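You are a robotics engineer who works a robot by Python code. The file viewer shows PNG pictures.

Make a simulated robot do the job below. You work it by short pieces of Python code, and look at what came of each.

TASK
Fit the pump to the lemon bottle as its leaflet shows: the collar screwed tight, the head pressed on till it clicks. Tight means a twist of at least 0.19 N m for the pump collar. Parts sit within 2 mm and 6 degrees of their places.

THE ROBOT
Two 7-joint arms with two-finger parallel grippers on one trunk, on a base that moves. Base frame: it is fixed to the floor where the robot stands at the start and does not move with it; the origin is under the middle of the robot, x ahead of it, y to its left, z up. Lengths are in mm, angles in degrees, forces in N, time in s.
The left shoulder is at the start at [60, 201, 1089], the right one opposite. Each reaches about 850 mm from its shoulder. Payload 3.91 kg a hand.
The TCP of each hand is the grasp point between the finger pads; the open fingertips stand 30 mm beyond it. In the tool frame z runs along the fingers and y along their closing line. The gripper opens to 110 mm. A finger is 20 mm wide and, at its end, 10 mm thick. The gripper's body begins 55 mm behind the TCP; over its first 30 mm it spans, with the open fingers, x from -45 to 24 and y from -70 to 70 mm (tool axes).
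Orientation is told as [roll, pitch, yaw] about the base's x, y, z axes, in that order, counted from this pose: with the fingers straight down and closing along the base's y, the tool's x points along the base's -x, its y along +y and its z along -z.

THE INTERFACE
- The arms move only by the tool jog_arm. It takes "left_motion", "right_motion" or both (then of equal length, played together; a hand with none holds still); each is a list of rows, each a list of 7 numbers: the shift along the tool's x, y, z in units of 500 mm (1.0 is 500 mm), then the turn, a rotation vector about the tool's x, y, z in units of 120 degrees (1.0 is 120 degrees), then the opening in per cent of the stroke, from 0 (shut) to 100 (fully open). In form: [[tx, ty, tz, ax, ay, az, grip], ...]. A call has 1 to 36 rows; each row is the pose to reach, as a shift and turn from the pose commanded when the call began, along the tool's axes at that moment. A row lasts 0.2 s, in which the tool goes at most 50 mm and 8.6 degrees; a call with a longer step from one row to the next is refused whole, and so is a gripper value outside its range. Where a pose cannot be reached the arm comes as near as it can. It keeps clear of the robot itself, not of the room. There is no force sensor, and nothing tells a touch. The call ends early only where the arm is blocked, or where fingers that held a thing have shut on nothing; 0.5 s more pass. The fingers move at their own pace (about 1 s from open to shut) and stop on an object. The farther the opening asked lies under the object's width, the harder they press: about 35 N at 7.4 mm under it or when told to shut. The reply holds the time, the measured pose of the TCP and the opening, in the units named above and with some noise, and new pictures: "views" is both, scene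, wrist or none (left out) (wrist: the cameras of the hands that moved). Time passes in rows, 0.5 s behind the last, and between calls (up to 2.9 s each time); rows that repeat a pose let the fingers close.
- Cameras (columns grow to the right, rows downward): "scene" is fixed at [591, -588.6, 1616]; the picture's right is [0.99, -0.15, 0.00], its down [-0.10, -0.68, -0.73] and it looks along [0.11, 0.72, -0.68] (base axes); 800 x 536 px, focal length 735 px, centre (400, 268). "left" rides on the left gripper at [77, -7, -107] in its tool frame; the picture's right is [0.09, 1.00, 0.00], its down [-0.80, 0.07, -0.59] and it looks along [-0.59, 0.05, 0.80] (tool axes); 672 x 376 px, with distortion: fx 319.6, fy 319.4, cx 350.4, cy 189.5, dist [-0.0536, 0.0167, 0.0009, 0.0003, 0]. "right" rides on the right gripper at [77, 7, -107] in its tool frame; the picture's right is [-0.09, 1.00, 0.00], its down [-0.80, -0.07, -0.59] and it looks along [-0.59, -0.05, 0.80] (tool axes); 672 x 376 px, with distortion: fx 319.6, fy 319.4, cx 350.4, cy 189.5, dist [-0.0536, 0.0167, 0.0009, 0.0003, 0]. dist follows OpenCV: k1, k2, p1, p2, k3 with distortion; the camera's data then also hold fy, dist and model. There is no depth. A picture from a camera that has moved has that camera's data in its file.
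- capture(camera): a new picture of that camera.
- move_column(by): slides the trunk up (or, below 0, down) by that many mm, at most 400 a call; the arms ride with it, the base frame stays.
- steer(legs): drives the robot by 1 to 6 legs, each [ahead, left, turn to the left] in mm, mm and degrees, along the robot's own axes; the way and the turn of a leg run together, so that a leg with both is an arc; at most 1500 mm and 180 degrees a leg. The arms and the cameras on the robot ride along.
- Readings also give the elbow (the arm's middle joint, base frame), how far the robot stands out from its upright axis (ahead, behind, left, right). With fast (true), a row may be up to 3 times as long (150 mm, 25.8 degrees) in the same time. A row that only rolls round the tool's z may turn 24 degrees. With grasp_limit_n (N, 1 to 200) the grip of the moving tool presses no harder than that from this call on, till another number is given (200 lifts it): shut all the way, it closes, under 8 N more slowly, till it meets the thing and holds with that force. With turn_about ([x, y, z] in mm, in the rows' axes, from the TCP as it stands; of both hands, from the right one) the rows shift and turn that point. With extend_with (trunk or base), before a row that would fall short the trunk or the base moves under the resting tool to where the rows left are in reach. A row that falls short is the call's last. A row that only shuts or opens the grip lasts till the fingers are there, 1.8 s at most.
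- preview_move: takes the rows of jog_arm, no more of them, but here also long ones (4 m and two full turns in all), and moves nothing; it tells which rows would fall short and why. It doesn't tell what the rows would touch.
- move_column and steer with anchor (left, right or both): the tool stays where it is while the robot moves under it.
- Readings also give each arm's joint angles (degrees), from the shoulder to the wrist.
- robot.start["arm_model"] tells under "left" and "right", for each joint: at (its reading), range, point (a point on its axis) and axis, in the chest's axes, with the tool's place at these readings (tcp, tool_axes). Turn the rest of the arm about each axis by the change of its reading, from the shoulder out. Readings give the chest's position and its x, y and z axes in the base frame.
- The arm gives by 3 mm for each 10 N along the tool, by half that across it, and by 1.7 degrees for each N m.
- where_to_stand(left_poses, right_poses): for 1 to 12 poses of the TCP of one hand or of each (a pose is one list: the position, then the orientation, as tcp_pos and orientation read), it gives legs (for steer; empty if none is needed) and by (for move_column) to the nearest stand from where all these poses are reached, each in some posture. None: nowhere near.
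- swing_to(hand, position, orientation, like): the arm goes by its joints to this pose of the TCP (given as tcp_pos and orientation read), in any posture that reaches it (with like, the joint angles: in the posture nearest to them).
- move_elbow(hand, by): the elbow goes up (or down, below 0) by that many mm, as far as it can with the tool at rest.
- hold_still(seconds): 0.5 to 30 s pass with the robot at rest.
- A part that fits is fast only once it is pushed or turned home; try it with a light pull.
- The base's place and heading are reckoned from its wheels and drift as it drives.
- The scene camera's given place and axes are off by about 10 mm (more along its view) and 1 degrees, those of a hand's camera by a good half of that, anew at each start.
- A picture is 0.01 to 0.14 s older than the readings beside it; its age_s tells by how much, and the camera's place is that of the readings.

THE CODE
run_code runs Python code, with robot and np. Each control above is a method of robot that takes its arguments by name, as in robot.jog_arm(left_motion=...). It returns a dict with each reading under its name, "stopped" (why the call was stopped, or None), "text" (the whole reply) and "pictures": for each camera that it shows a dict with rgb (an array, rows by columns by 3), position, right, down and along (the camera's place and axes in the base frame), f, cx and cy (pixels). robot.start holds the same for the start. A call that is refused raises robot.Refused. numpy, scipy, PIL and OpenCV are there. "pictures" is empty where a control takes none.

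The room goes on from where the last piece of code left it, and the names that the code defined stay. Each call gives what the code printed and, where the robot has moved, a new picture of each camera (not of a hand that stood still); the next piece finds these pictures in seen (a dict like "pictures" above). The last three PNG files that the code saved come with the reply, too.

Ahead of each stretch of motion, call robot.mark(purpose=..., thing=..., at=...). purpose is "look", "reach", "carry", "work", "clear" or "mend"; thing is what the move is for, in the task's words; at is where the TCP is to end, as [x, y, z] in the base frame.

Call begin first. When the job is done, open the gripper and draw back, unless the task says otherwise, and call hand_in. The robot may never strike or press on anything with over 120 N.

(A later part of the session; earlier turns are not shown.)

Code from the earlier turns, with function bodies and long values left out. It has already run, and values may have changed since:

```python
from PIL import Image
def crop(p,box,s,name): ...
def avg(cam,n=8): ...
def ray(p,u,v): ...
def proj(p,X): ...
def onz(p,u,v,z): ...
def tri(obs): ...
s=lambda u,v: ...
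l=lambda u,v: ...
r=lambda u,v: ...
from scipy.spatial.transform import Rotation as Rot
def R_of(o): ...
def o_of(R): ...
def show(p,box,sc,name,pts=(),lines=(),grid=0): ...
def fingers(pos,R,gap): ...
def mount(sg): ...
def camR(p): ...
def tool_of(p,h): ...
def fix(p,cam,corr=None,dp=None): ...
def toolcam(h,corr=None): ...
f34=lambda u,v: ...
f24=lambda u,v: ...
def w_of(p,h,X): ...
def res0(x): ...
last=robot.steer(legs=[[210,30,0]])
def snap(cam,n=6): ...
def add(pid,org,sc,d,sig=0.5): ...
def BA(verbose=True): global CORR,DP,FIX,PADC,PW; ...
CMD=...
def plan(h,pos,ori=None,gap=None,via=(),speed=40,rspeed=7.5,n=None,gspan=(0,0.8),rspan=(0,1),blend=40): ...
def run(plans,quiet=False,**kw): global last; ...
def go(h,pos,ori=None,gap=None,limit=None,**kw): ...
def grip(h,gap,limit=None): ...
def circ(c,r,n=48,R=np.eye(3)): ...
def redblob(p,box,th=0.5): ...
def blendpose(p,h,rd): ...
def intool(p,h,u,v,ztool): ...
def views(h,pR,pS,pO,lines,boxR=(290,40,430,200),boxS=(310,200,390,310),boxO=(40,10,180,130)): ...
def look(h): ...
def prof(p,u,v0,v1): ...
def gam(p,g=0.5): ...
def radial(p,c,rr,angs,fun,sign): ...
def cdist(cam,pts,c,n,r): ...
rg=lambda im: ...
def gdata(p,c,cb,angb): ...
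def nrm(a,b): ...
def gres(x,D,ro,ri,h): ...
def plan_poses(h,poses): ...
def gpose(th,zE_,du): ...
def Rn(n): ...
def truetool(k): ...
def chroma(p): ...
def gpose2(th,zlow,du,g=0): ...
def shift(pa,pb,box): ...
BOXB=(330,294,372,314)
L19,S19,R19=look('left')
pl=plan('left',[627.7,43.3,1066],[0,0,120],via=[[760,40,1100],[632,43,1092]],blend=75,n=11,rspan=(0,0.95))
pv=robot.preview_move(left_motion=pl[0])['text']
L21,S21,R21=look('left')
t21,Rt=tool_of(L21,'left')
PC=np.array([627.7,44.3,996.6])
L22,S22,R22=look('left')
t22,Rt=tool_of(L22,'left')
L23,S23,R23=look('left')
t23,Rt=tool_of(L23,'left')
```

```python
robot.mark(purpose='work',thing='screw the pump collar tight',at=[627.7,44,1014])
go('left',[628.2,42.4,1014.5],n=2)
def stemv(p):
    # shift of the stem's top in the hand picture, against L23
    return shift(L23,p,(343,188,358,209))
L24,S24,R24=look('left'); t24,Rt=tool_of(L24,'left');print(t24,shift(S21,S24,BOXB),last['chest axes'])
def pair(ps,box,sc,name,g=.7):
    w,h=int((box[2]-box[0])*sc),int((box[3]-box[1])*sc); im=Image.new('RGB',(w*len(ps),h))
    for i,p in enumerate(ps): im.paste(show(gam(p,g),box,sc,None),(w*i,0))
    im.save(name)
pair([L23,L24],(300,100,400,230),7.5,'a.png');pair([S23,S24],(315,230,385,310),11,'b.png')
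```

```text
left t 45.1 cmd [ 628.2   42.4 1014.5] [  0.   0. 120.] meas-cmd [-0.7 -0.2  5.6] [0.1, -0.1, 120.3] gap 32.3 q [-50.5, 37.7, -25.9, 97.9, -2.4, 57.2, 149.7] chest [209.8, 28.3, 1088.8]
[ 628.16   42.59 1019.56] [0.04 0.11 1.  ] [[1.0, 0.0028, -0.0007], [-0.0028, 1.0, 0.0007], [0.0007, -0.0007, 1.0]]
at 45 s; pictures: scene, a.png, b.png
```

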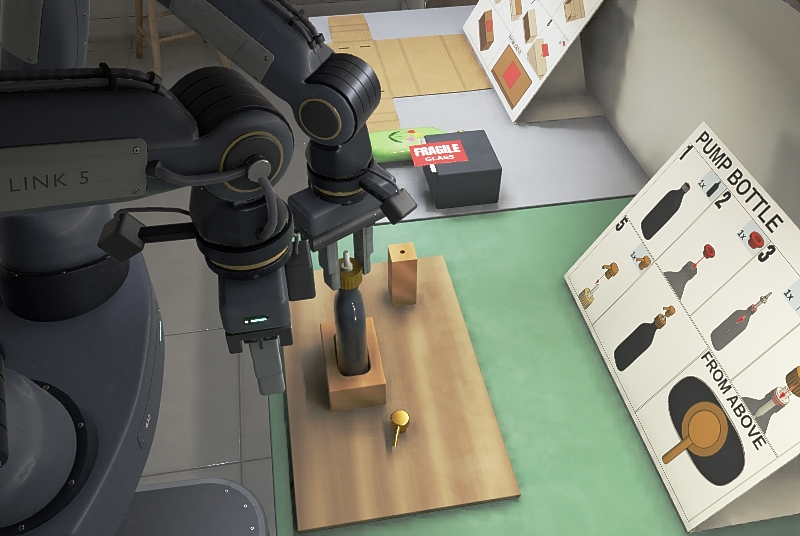

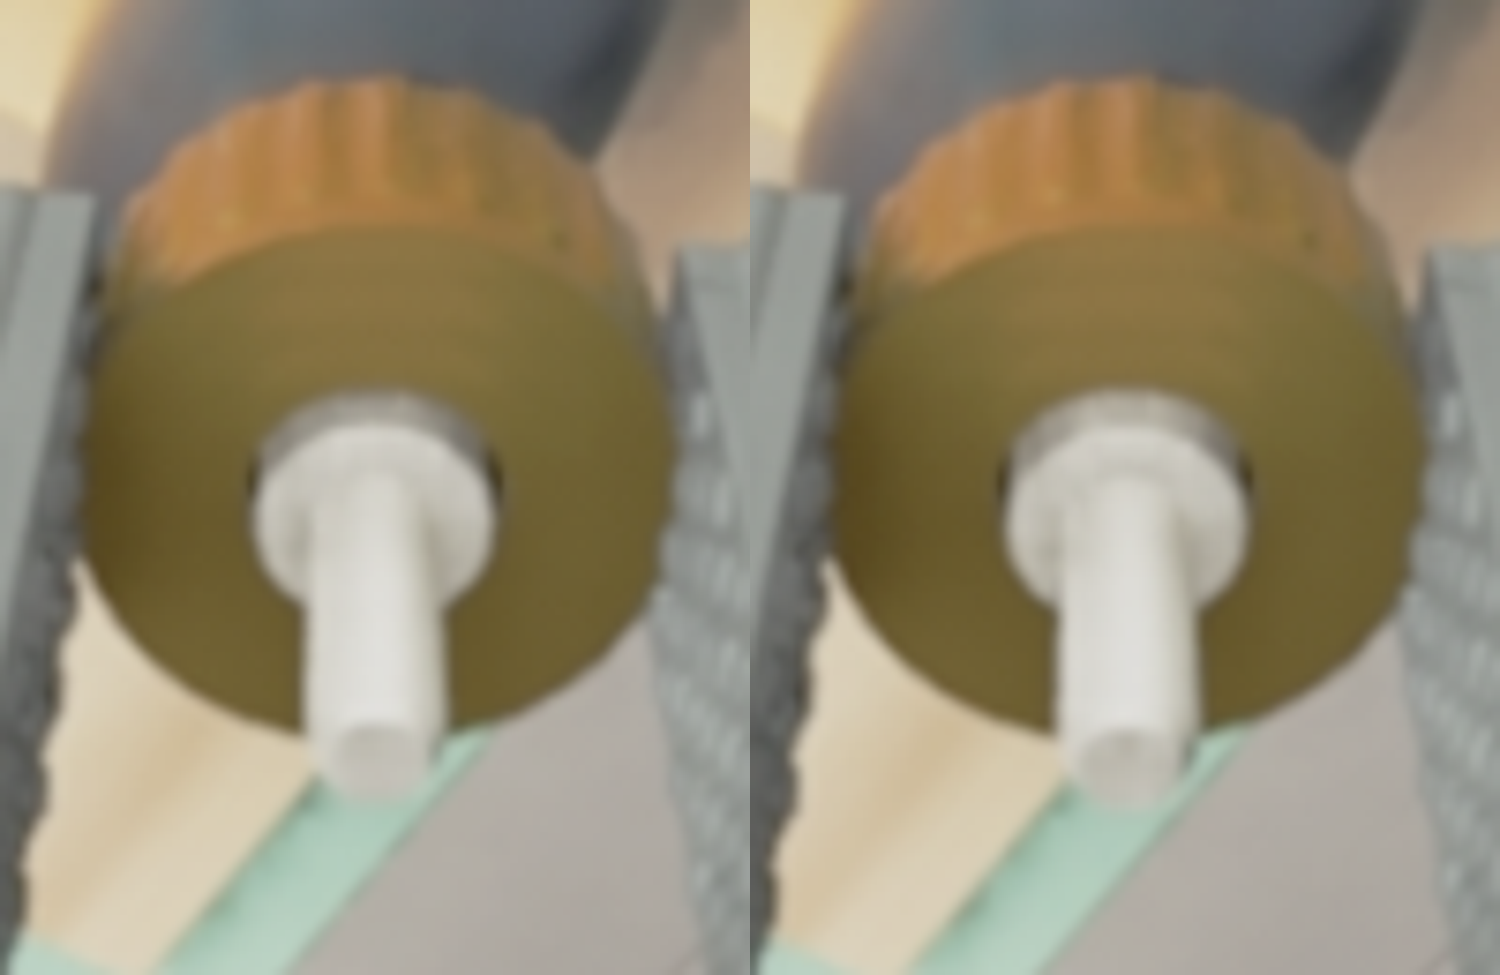

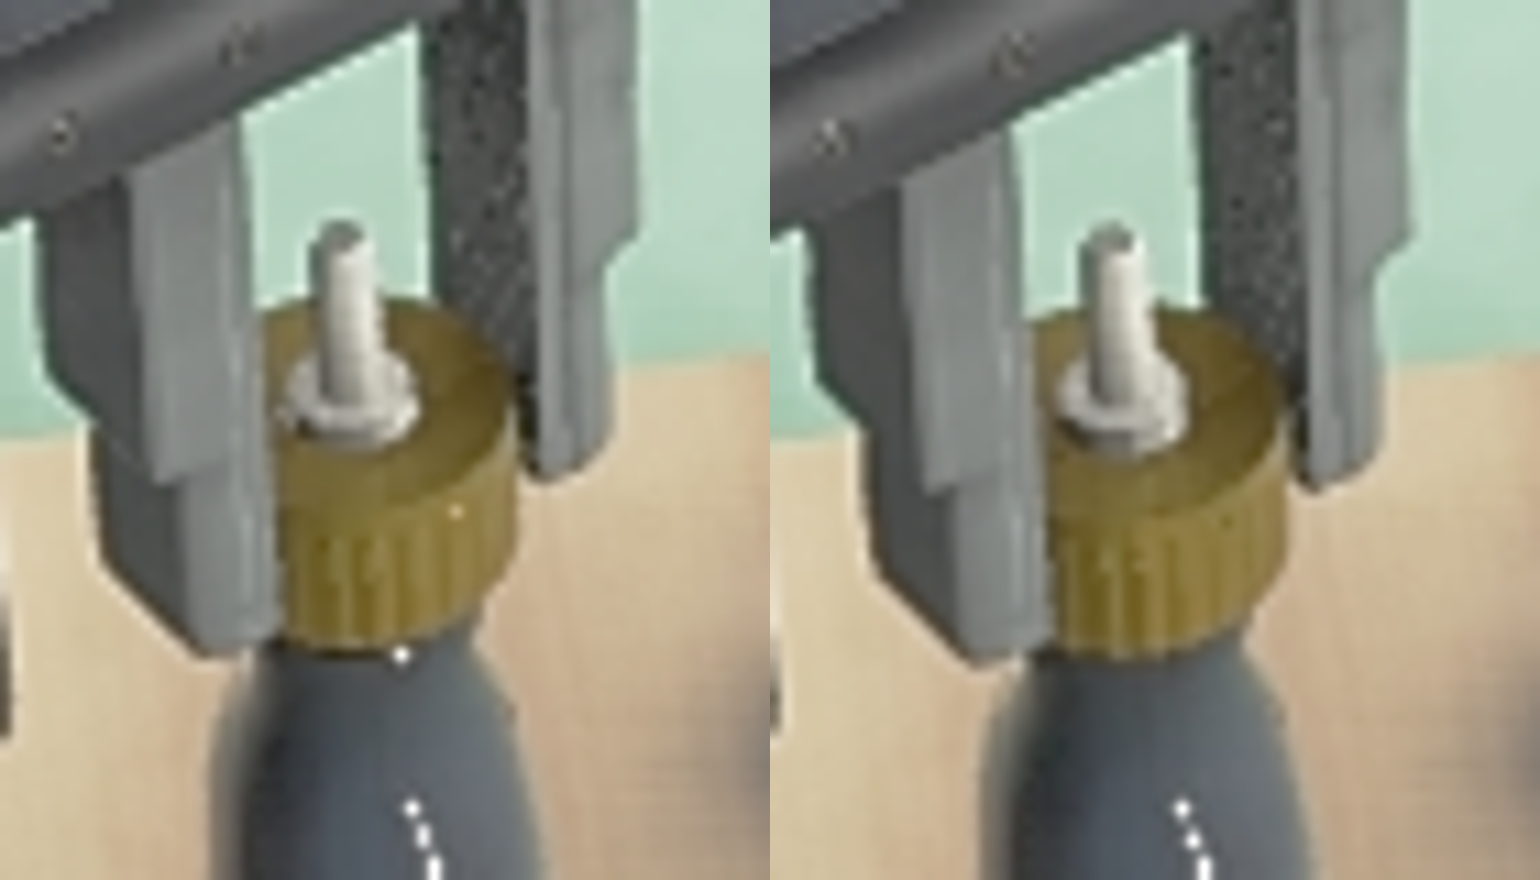

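```python
def plan_roll(h,deg,dz=0,gap=None,step=23.5,dxy=(0,0),n=None):
    p0,R0_,g0=CMD[h]; g=g0 if gap is None else gap
    if n is None: n=int(np.ceil(abs(deg)/step+0.8))
    w=np.ones(n); 
    if n>2: w[0]=w[-1]=0.6
    s_=np.cumsum(w)/w.sum(); d=np.array([dxy[0],dxy[1],dz],float)
    rows=[[float(v) for v in np.r_[R0_.T@d*t/500,0,0,deg*t/120,g/1.1]] for t in s_]
    return rows,[p0+d,R0_@Rot.from_euler('z',deg,degrees=True).as_matrix(),g]
pl=plan_roll('left',310,dz=-0.8)
pv=robot.preview_move(left_motion=pl[0])['text'];print(pv)
if 'every row' in pv:
    robot.mark(purpose='work',thing='screw the pump collar tight',at=[627.7,44,1017])
    run({'left':pl},grasp_limit_n=14)
    L25,S25,R25=look('left'); t25,Rt=tool_of(L25,'left');print(t25,shift(S21,S25,BOXB),last['text'])
    pair([L24,L25],(300,100,400,230),7.5,'a.png');pair([S24,S25],(315,230,385,310),11,'b.png')
```

```text
every row is in reach
left t 48.3 cmd [ 628.2   42.4 1013.7] [  0.   0. 170.] meas-cmd [-0.2  0.9  4.7] [0.0, -0.1, 170.3] gap 32.8 q [-2.4, 42.6, 42.4, 98.1, -45.6, 71.0, -125.9] chest [210.6, 28.0, 1088.1]
[ 628.72   43.14 1017.83] [0.12 0.31 1.  ] time: 48.3
left_tcp_pos: [628.0, 43.3, 1018.4]
left_orientation: [0.0, -0.1, 170.3]
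left_finger_gap: 32.8
left_joint angles: [-2.4, 42.6, 42.4, 98.1, -45.6, 71.0, -125.9]
left_elbow: [497.5, 309.9, 1325.0]
right_tcp_pos: [545.6, -160.5, 1120.0]
right_orientation: [0.1, 0.0, 3.1]
right_finger_gap: 42.1
right_joint angles: [-8.3, 0.3, 10.3, 112.0, -19.7, 75.2, 22.1]
right_elbow: [271.4, -289.2, 1409.3]
left joints allow a turn about the tool's z of: [60.0, -360.0]
trunk travel left (down, up): [-533.0, 57.0]
robot x, y, heading: [205.9, 27.9, -0.0]
stands out: [521.0, 287.0, 349.0, 387.0]
chest position: [210.6, 28.0, 1088.1]
chest axes: [[1.0, 0.0028, -0.0013], [-0.0028, 1.0, 0.0002], [0.0013, -0.0002, 1.0]]
at 48 s; pictures: scene, left, a.png, b.png
```

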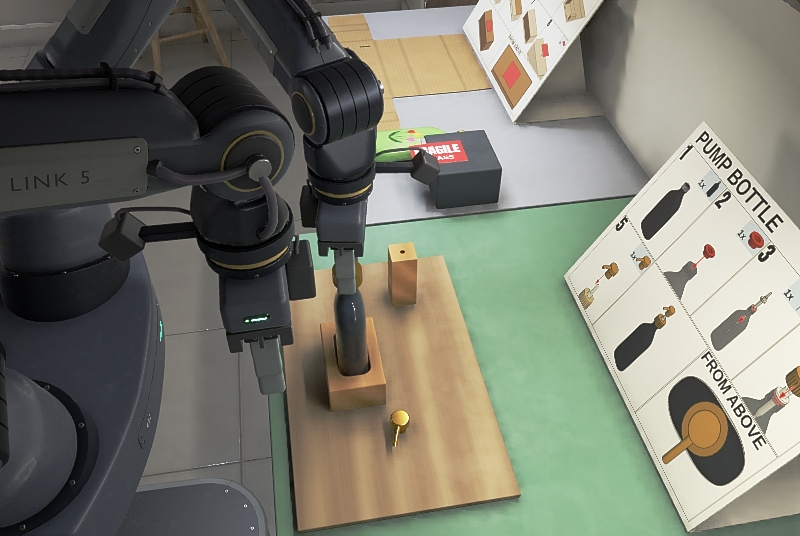

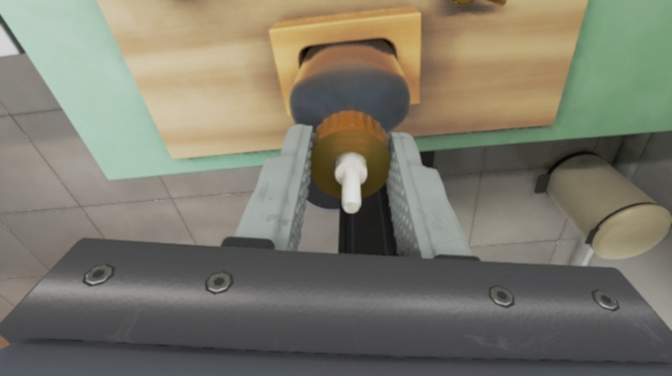

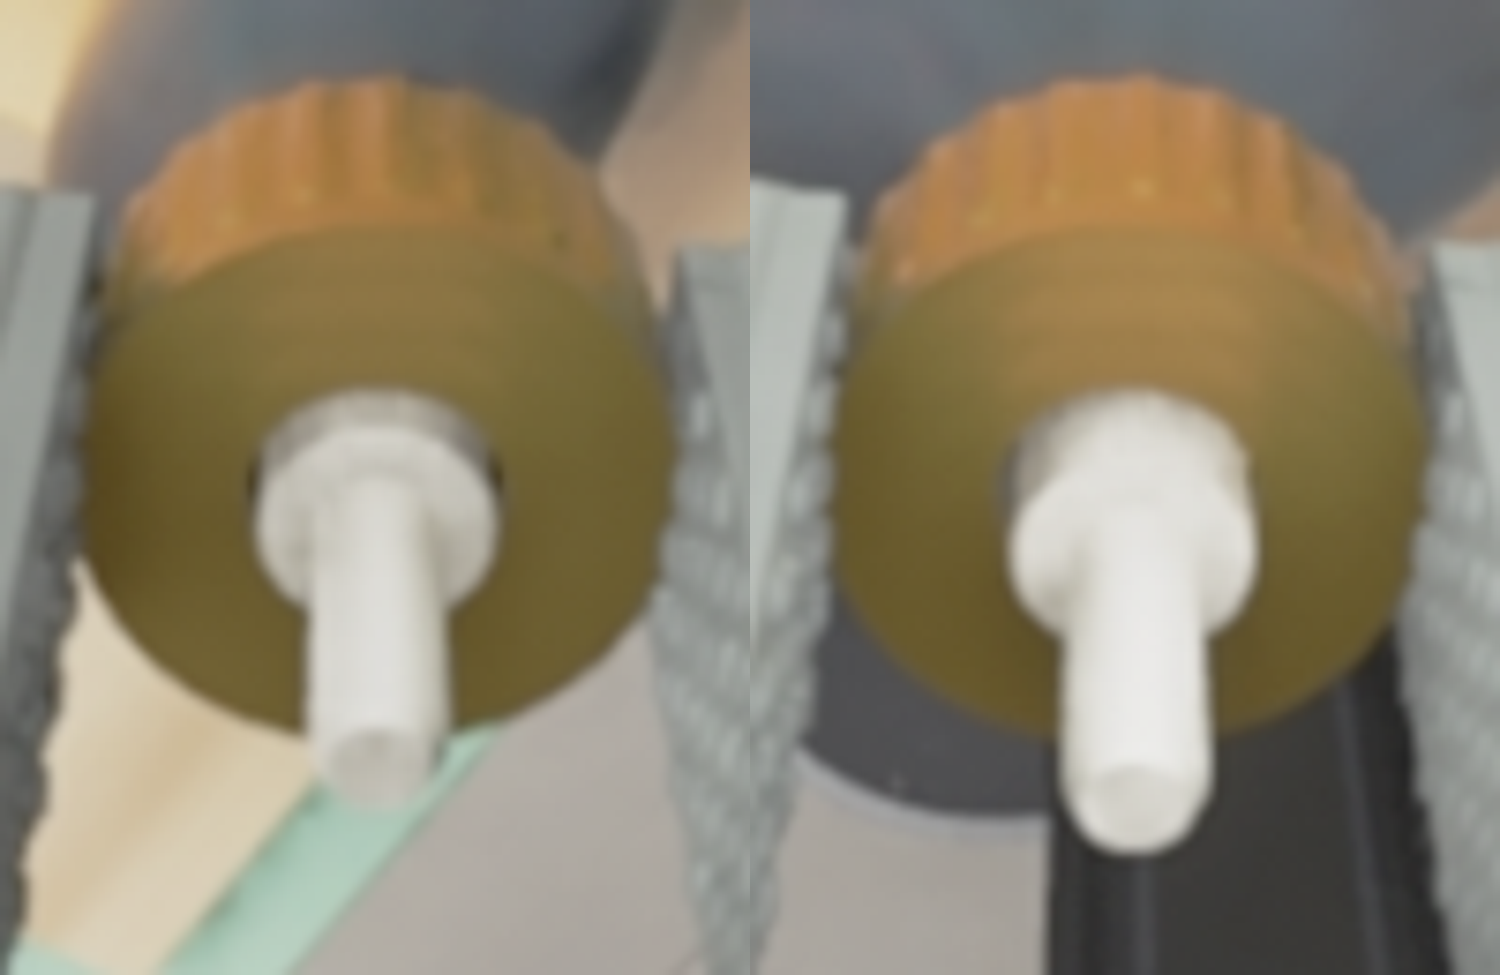

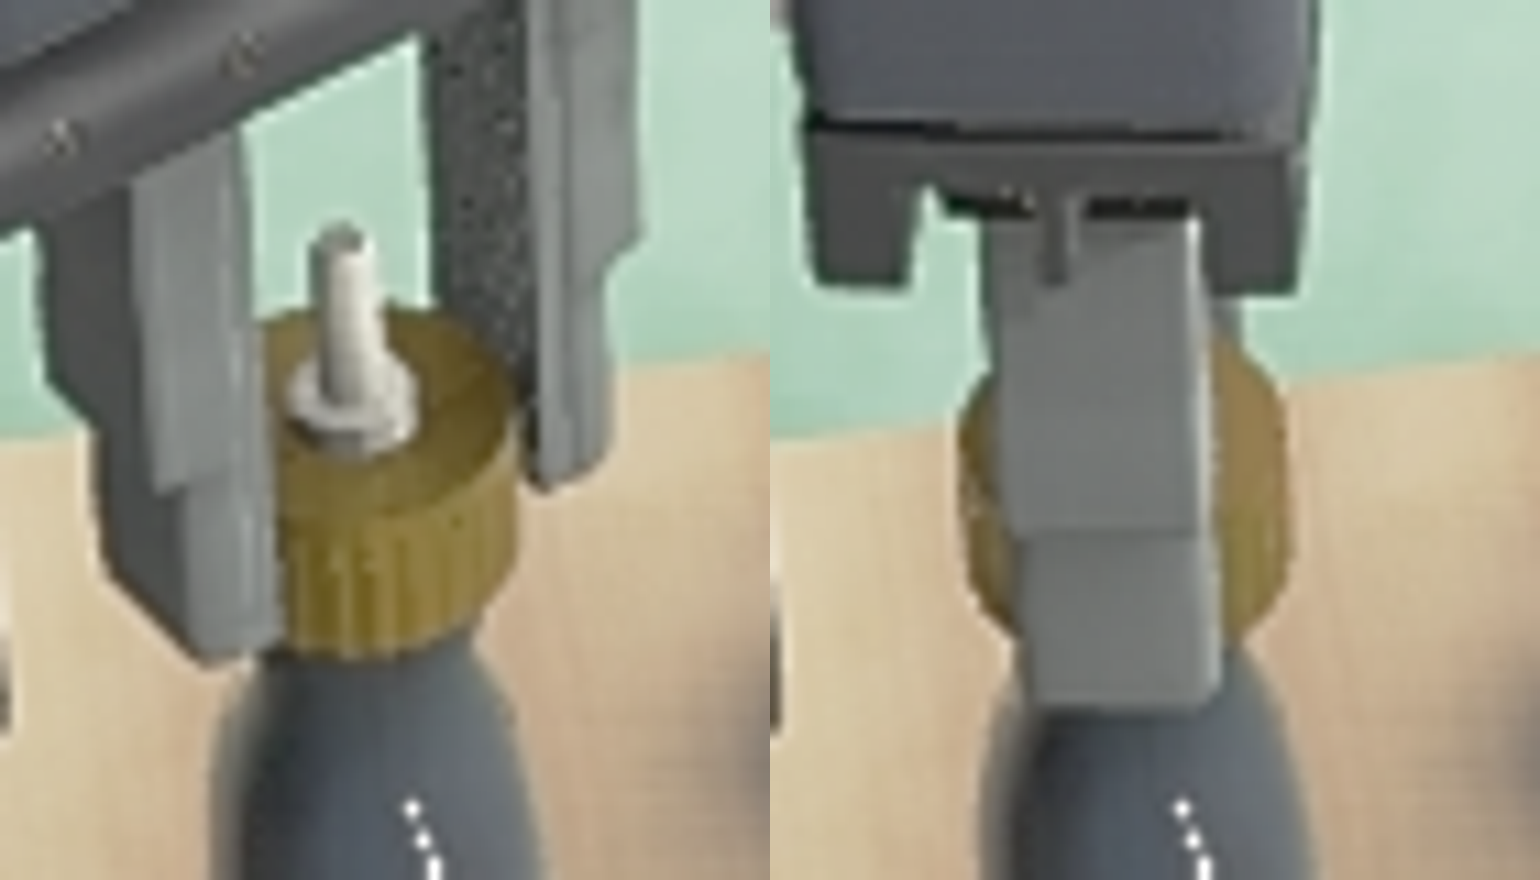

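```python
def chain(h,parts):
    # parts: list of (degrees, dz, gap, n); pure rolls and grips joined in one call
    p0,R0_,g0=CMD[h]; rows=[];a=0;z=0
    for deg,dz,g,n in parts:
        w=np.ones(n)
        if n>2: w[0]=w[-1]=0.6
        for t in np.cumsum(w)/w.sum(): rows.append([0.,0.,float(-(z+dz*t)/500),0.,0.,float((a+deg*t)/120),g/1.1])
        a+=deg;z+=dz
    return rows,[p0+R0_@[0,0,-z],R0_@Rot.from_euler('z',a,degrees=True).as_matrix(),g]
pl=chain('left',[(40,0.3,0,2),(0,0,46,1),(-390,1.0,46,18)])
pv=robot.preview_move(left_motion=pl[0])['text'];print(pv)
if 'every row' in pv:
    robot.mark(purpose='work',thing='screw the pump collar tight',at=[627.7,44,1016.5])
    run({'left':pl})
    L26,S26,R26=look('left'); t26,Rt=tool_of(L26,'left');print(t26,shift(S21,S26,BOXB),last['text'])
    pair([L25,L26],(300,100,400,230),7.5,'a.png');pair([S24,S26],(315,230,385,310),11,'b.png')
```

```text
every row is in reach
left t 53.5 cmd [ 628.2   42.4 1015. ] [  0.   0. 160.] meas-cmd [-1.2  0.   1.5] [0.3, 0.1, 160.2] gap 45.9 q [-66.5, 46.3, -50.8, 98.6, 18.9, 58.2, 172.2] chest [210.6, 28.6, 1088.8]
[ 627.37   42.26 1016.5 ] [0.36 4.05 0.96] time: 53.5
left_tcp_pos: [627.0, 42.4, 1016.5]
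left_orientation: [0.3, 0.1, 160.2]
left_finger_gap: 45.9
left_joint angles: [-66.5, 46.3, -50.8, 98.6, 18.9, 58.2, 172.2]
left_elbow: [364.3, 100.3, 1386.0]
right_tcp_pos: [545.8, -161.0, 1119.8]
right_orientation: [0.1, 0.0, 3.1]
right_finger_gap: 42.1
right_joint angles: [-8.3, 0.3, 10.2, 112.1, -19.8, 75.0, 22.1]
right_elbow: [275.2, -292.0, 1406.9]
left joints allow a turn about the tool's z of: [360.0, -30.0]
trunk travel left (down, up): [-533.0, 57.0]
robot x, y, heading: [205.9, 27.9, -0.0]
stands out: [519.0, 287.0, 293.0, 388.0]
chest position: [210.6, 28.6, 1088.8]
chest axes: [[1.0, 0.0028, -0.0014], [-0.0028, 1.0, 0.0007], [0.0014, -0.0007, 1.0]]
at 53 s; pictures: scene, left, a.png, b.png
```

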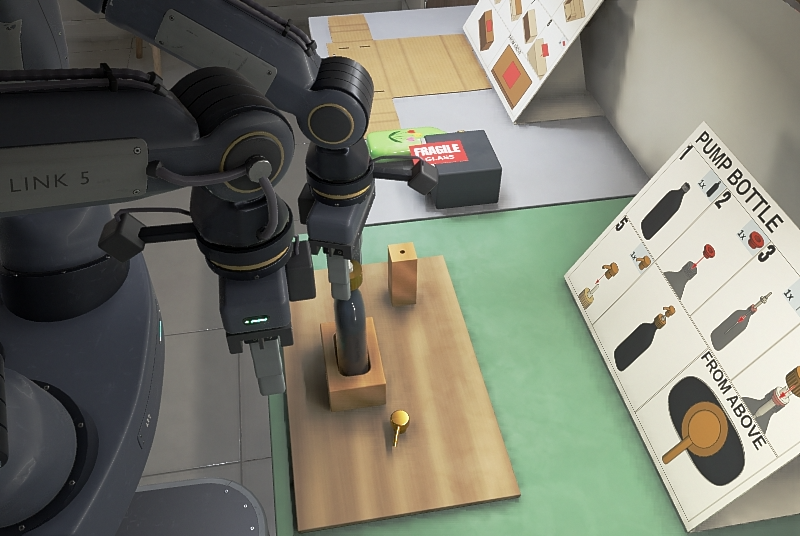

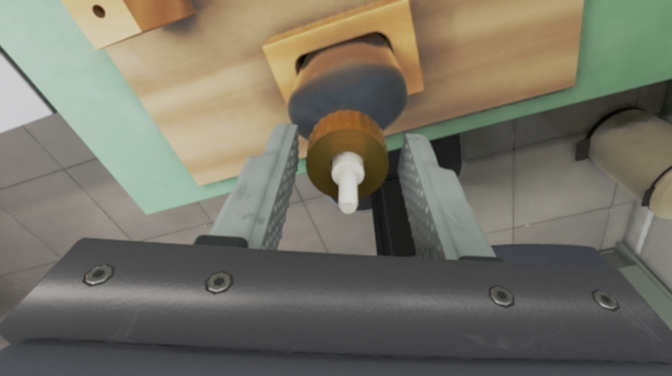

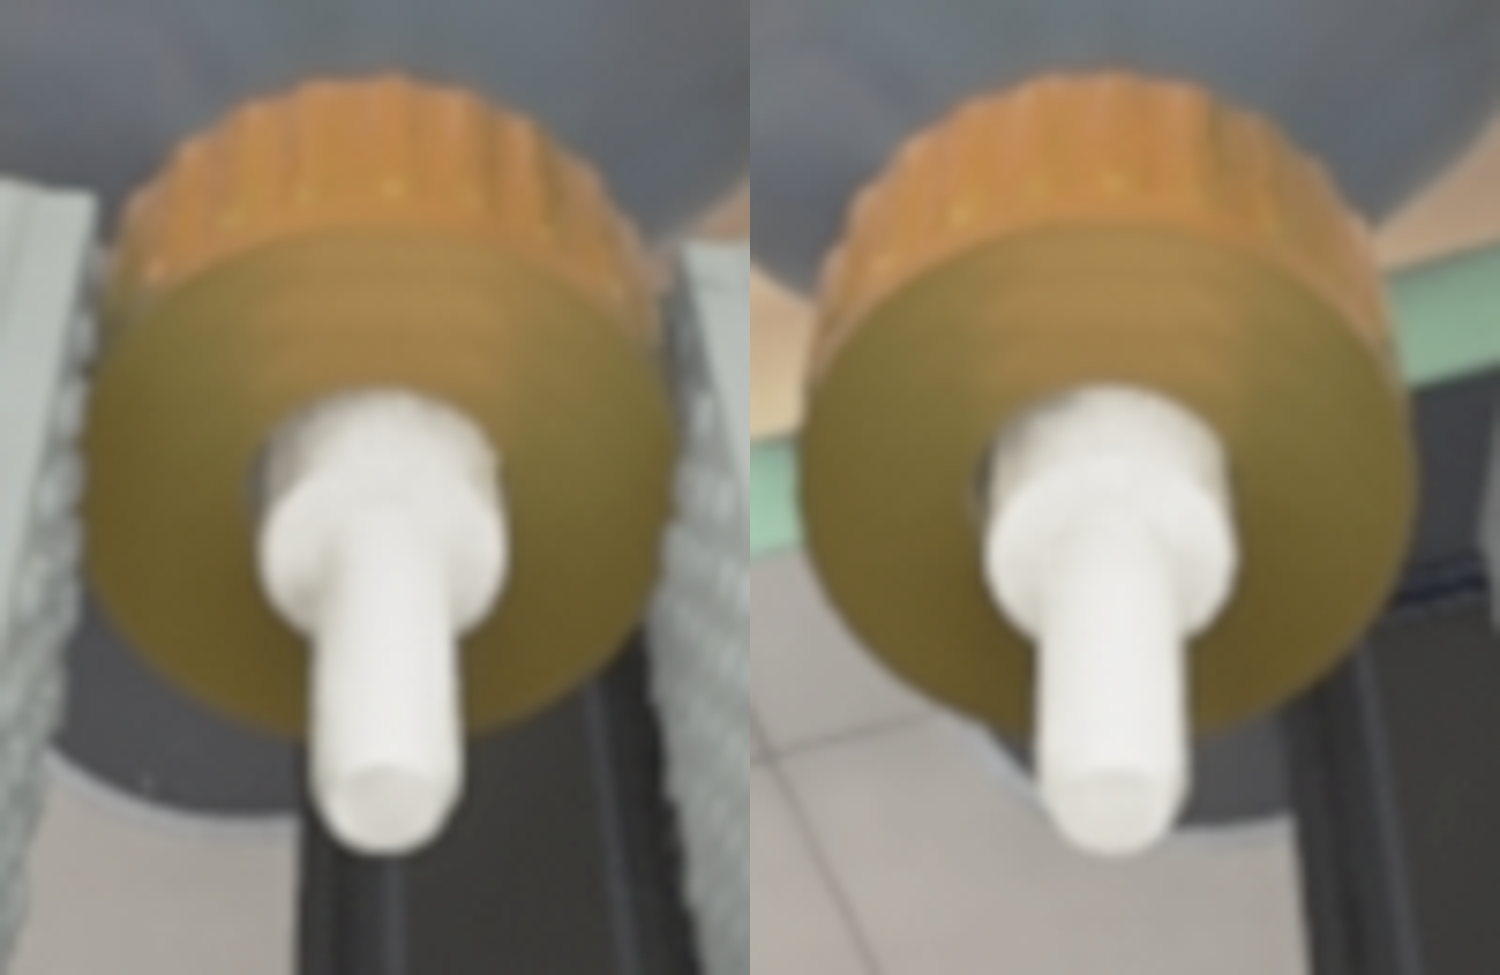

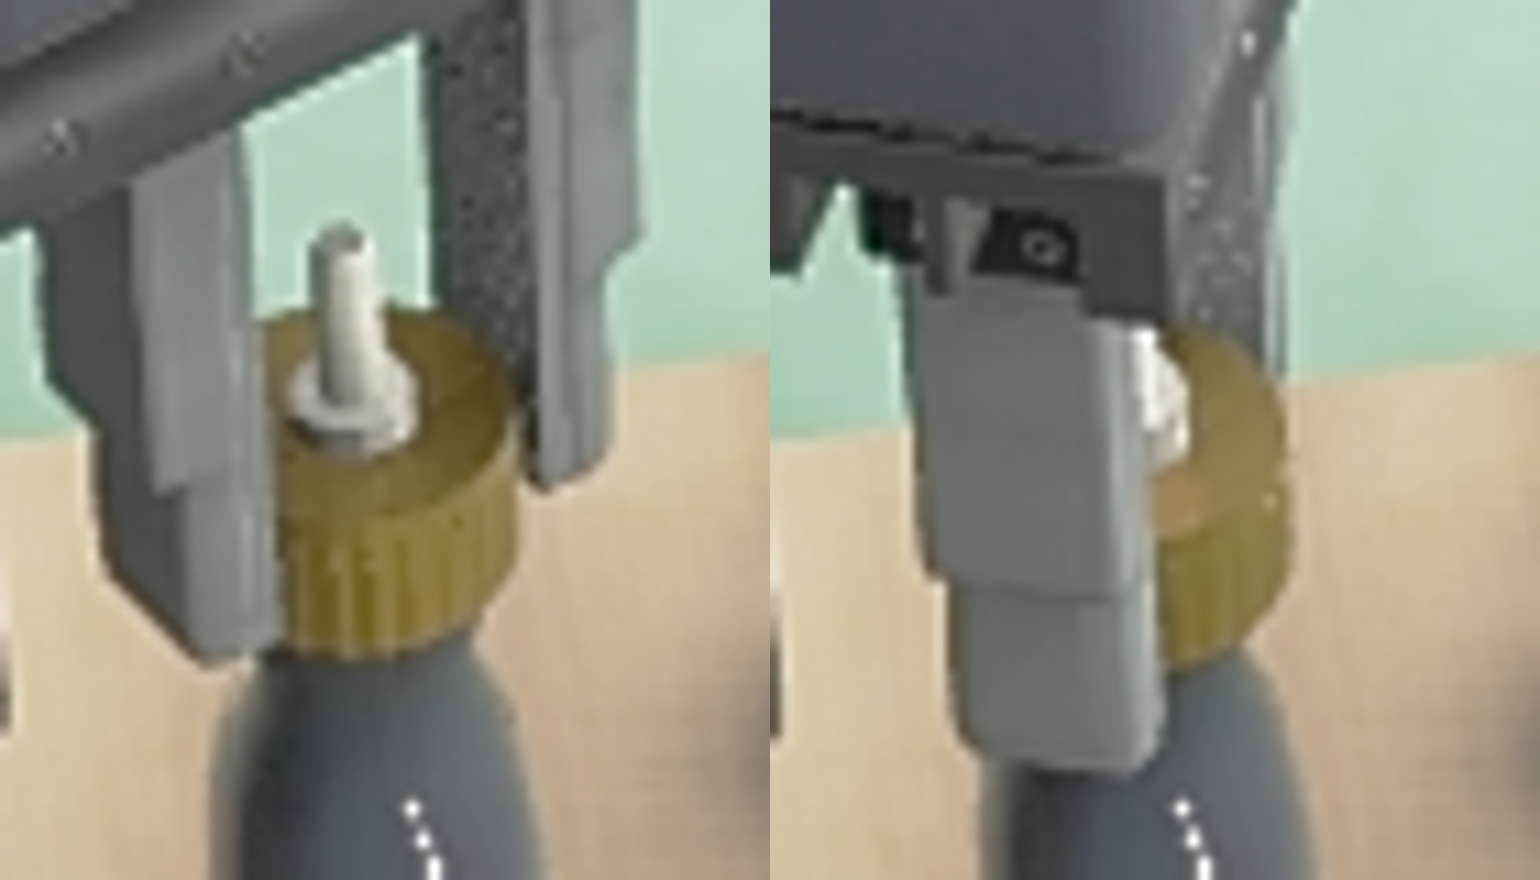

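```python
def addxy(h,pl,dxy,first=1):
    p0,R0_,_=CMD[h]; d=R0_.T@np.array([dxy[0],dxy[1],0])/500
    for i,r_ in enumerate(pl[0]): 
        f=min(1,(i+1)/first); r_[0]+=float(d[0]*f); r_[1]+=float(d[1]*f)
    pl[1][0]=pl[1][0]+[dxy[0],dxy[1],0]; return pl
robot.mark(purpose='work',thing='screw the pump collar tight',at=[627.7,44,1014.5])
run({'left':addxy('left',chain('left',[(0,0,40,1),(0,0,0,1),(222,-3.2,0,11)]),(0.2,0.7))},grasp_limit_n=14)
L27,S27,R27=look('left'); t27,Rt=tool_of(L27,'left');print(t27,o_of(Rt),last['chest axes'])
pair([L26,L27],(300,100,400,230),7.5,'a.png');pair([S24,S27],(315,230,385,310),11,'b.png');pair([R24,R27],(460,50,620,190),5,'c.png')
```

```text
left t 57.8 cmd [ 628.4   43.1 1011.8] [  0.   0. -62.] meas-cmd [0.1 0.8 1.6] [-0.4, 0.1, -62.1] gap 34.2 q [-30.9, 35.5, 1.0, 98.3, -20.2, 58.9, -17.9] chest [210.2, 28.5, 1088.8]
[ 628.88   43.38 1013.46] [ -0.39   0.11 -62.11] [[1.0, 0.0028, -0.0013], [-0.0028, 1.0, 0.0005], [0.0013, -0.0005, 1.0]]
at 58 s; pictures: scene, left, a.png, b.png, c.png
```

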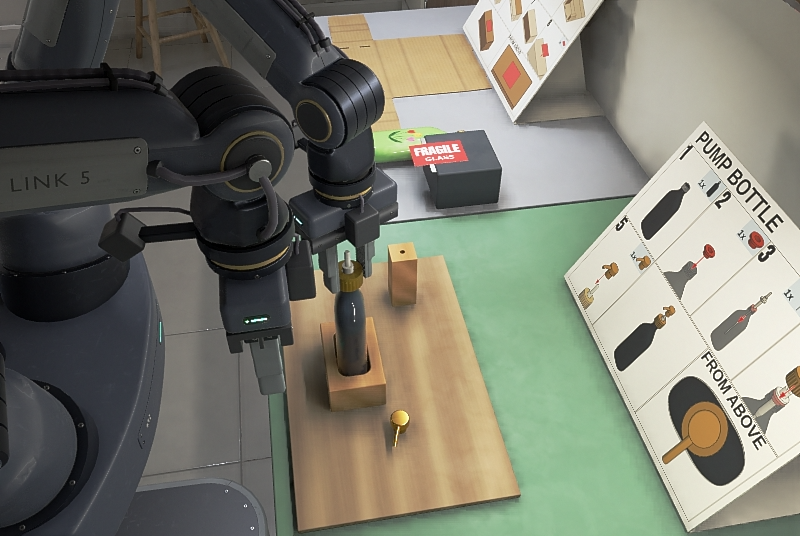

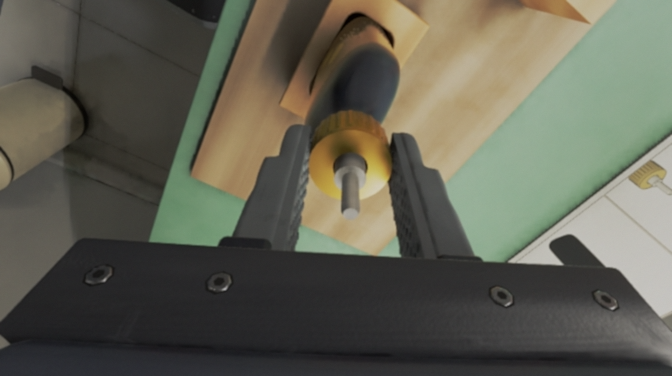

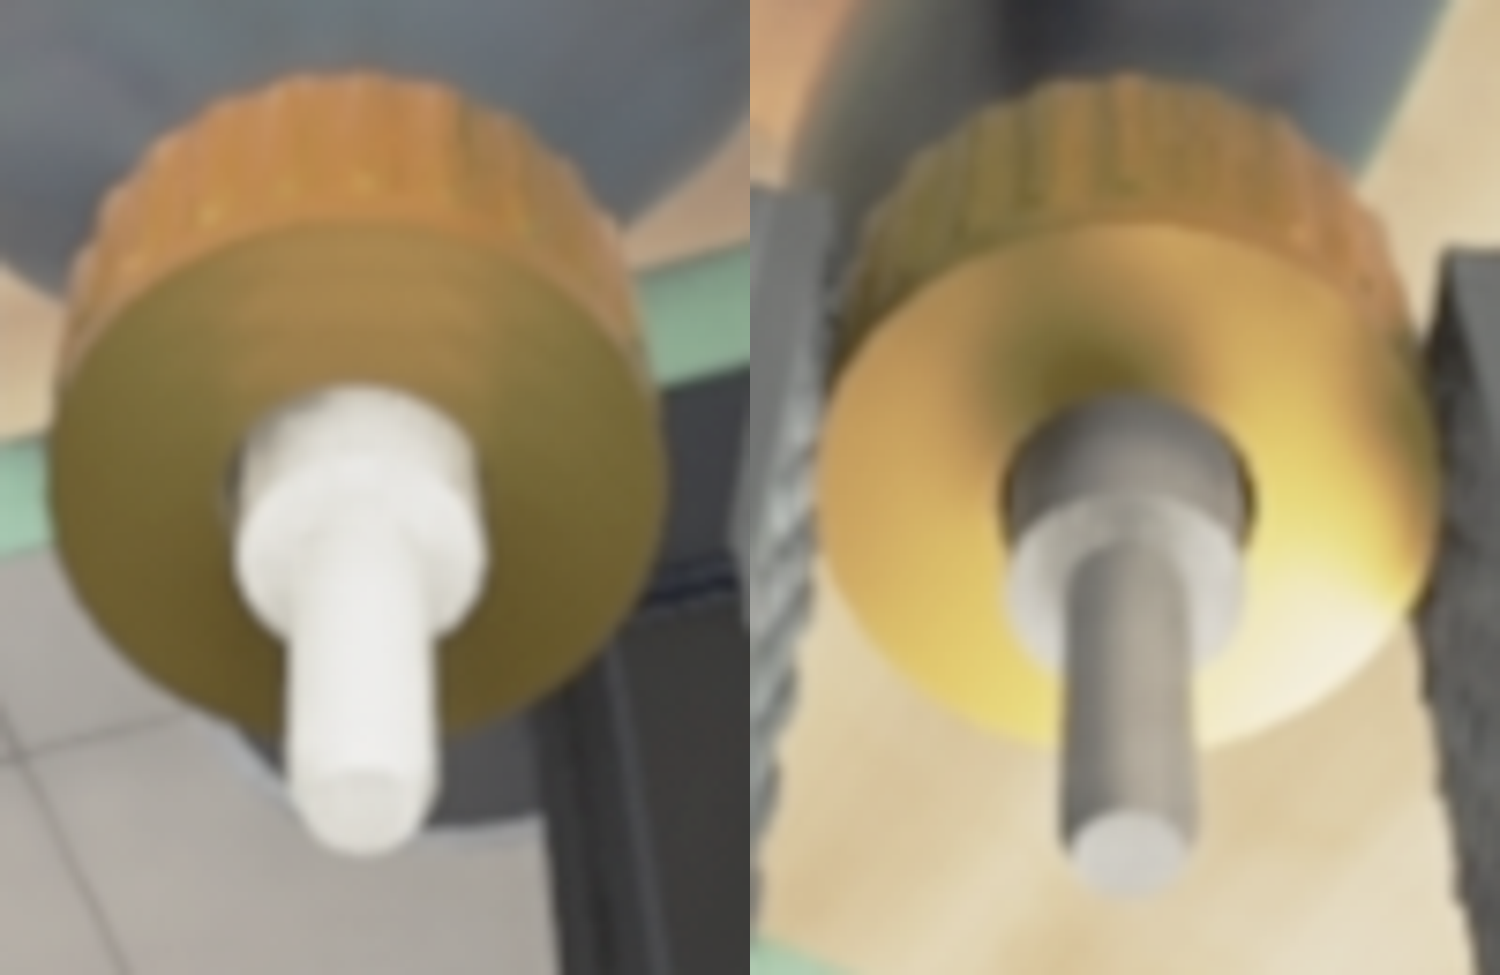

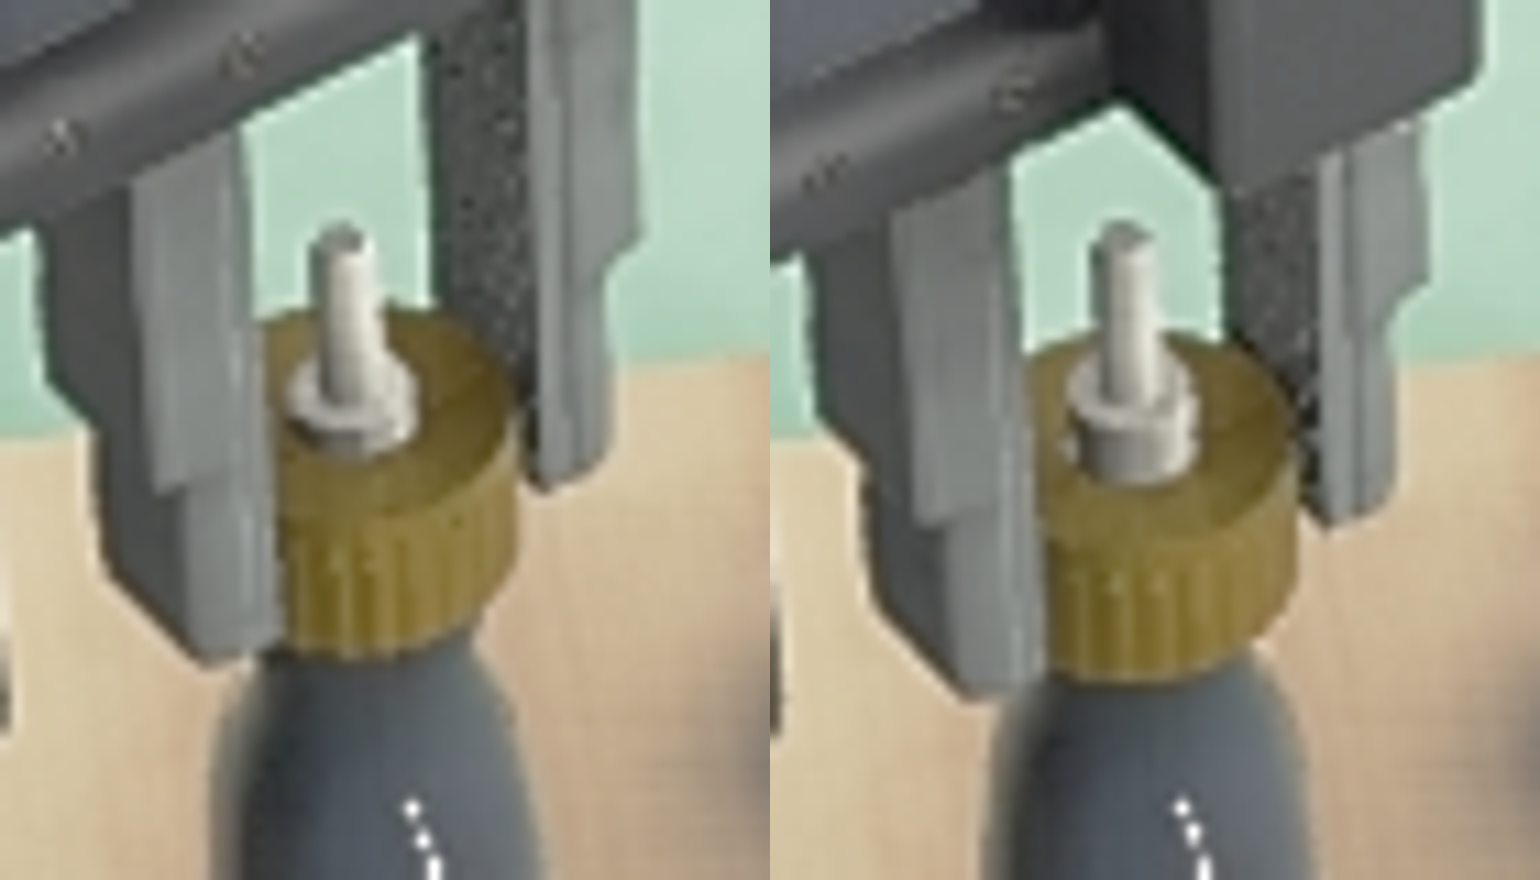

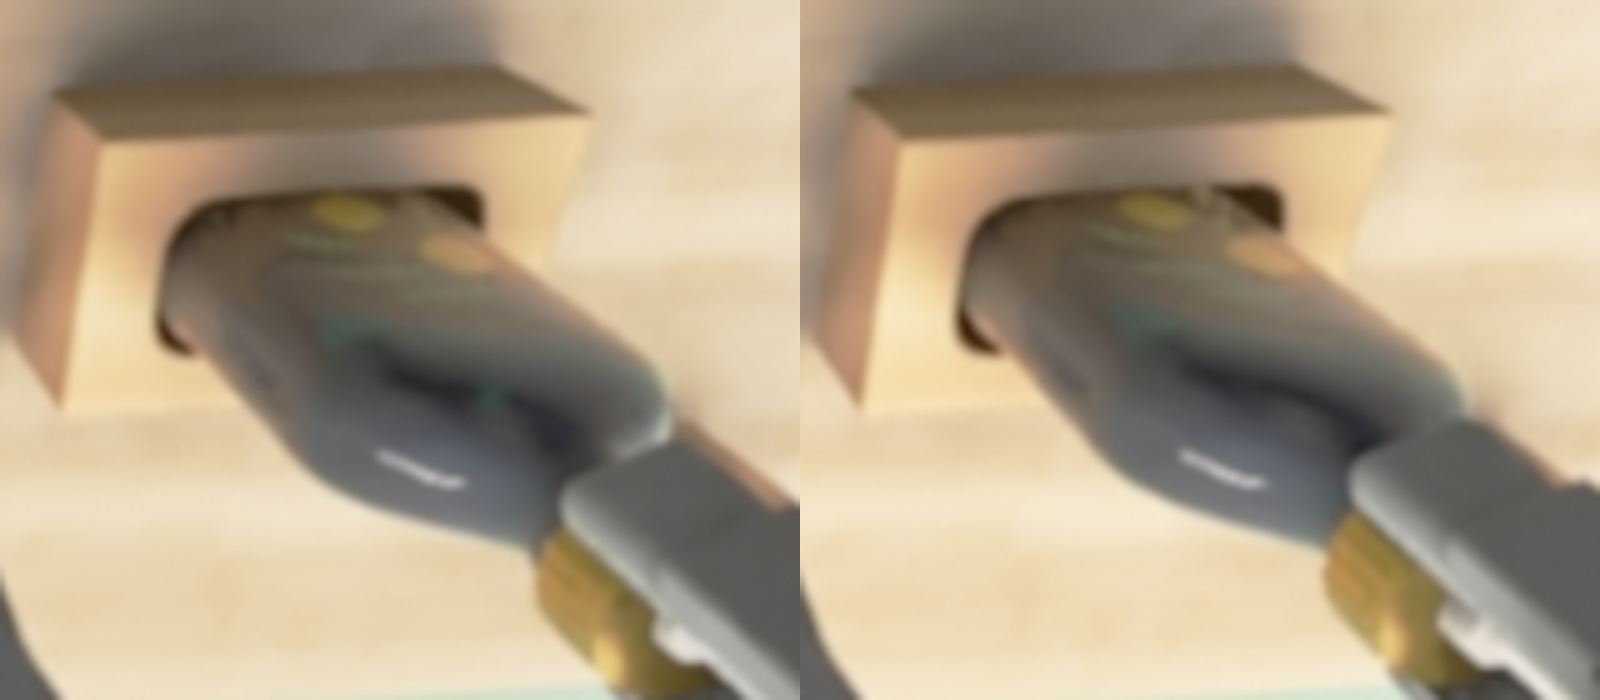

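```python
robot.mark(purpose='work',thing='screw the pump collar tight',at=[627.9,44,1012.8])
run({'left':addxy('left',chain('left',[(87,-1.0,0,5)]),(-0.5,0),5)})
L28,S28,R28=look('left'); t28,Rt=tool_of(L28,'left');print(t28,o_of(Rt),last['chest axes'])
pair([L27,L28],(300,100,400,230),7.5,'a.png');pair([S27,S28],(315,230,385,310),11,'b.png');pair([R27,R28],(460,50,620,190),5,'c.png')
```

```text
left t 59.4 cmd [ 627.9   43.1 1010.8] [   0.    0. -149.] meas-cmd [-0.5  0.6  1.2] [-0.1, 0.2, -148.8] gap 32.9 q [-18.1, 36.8, 18.7, 98.9, -31.8, 62.0, -95.3] chest [210.3, 28.7, 1089.1]
[ 627.93   43.45 1012.43] [  -0.07    0.24 -148.82] [[1.0, 0.0028, -0.0014], [-0.0028, 1.0, 0.0003], [0.0014, -0.0003, 1.0]]
at 59 s; pictures: scene, left, a.png, b.png, c.png
```

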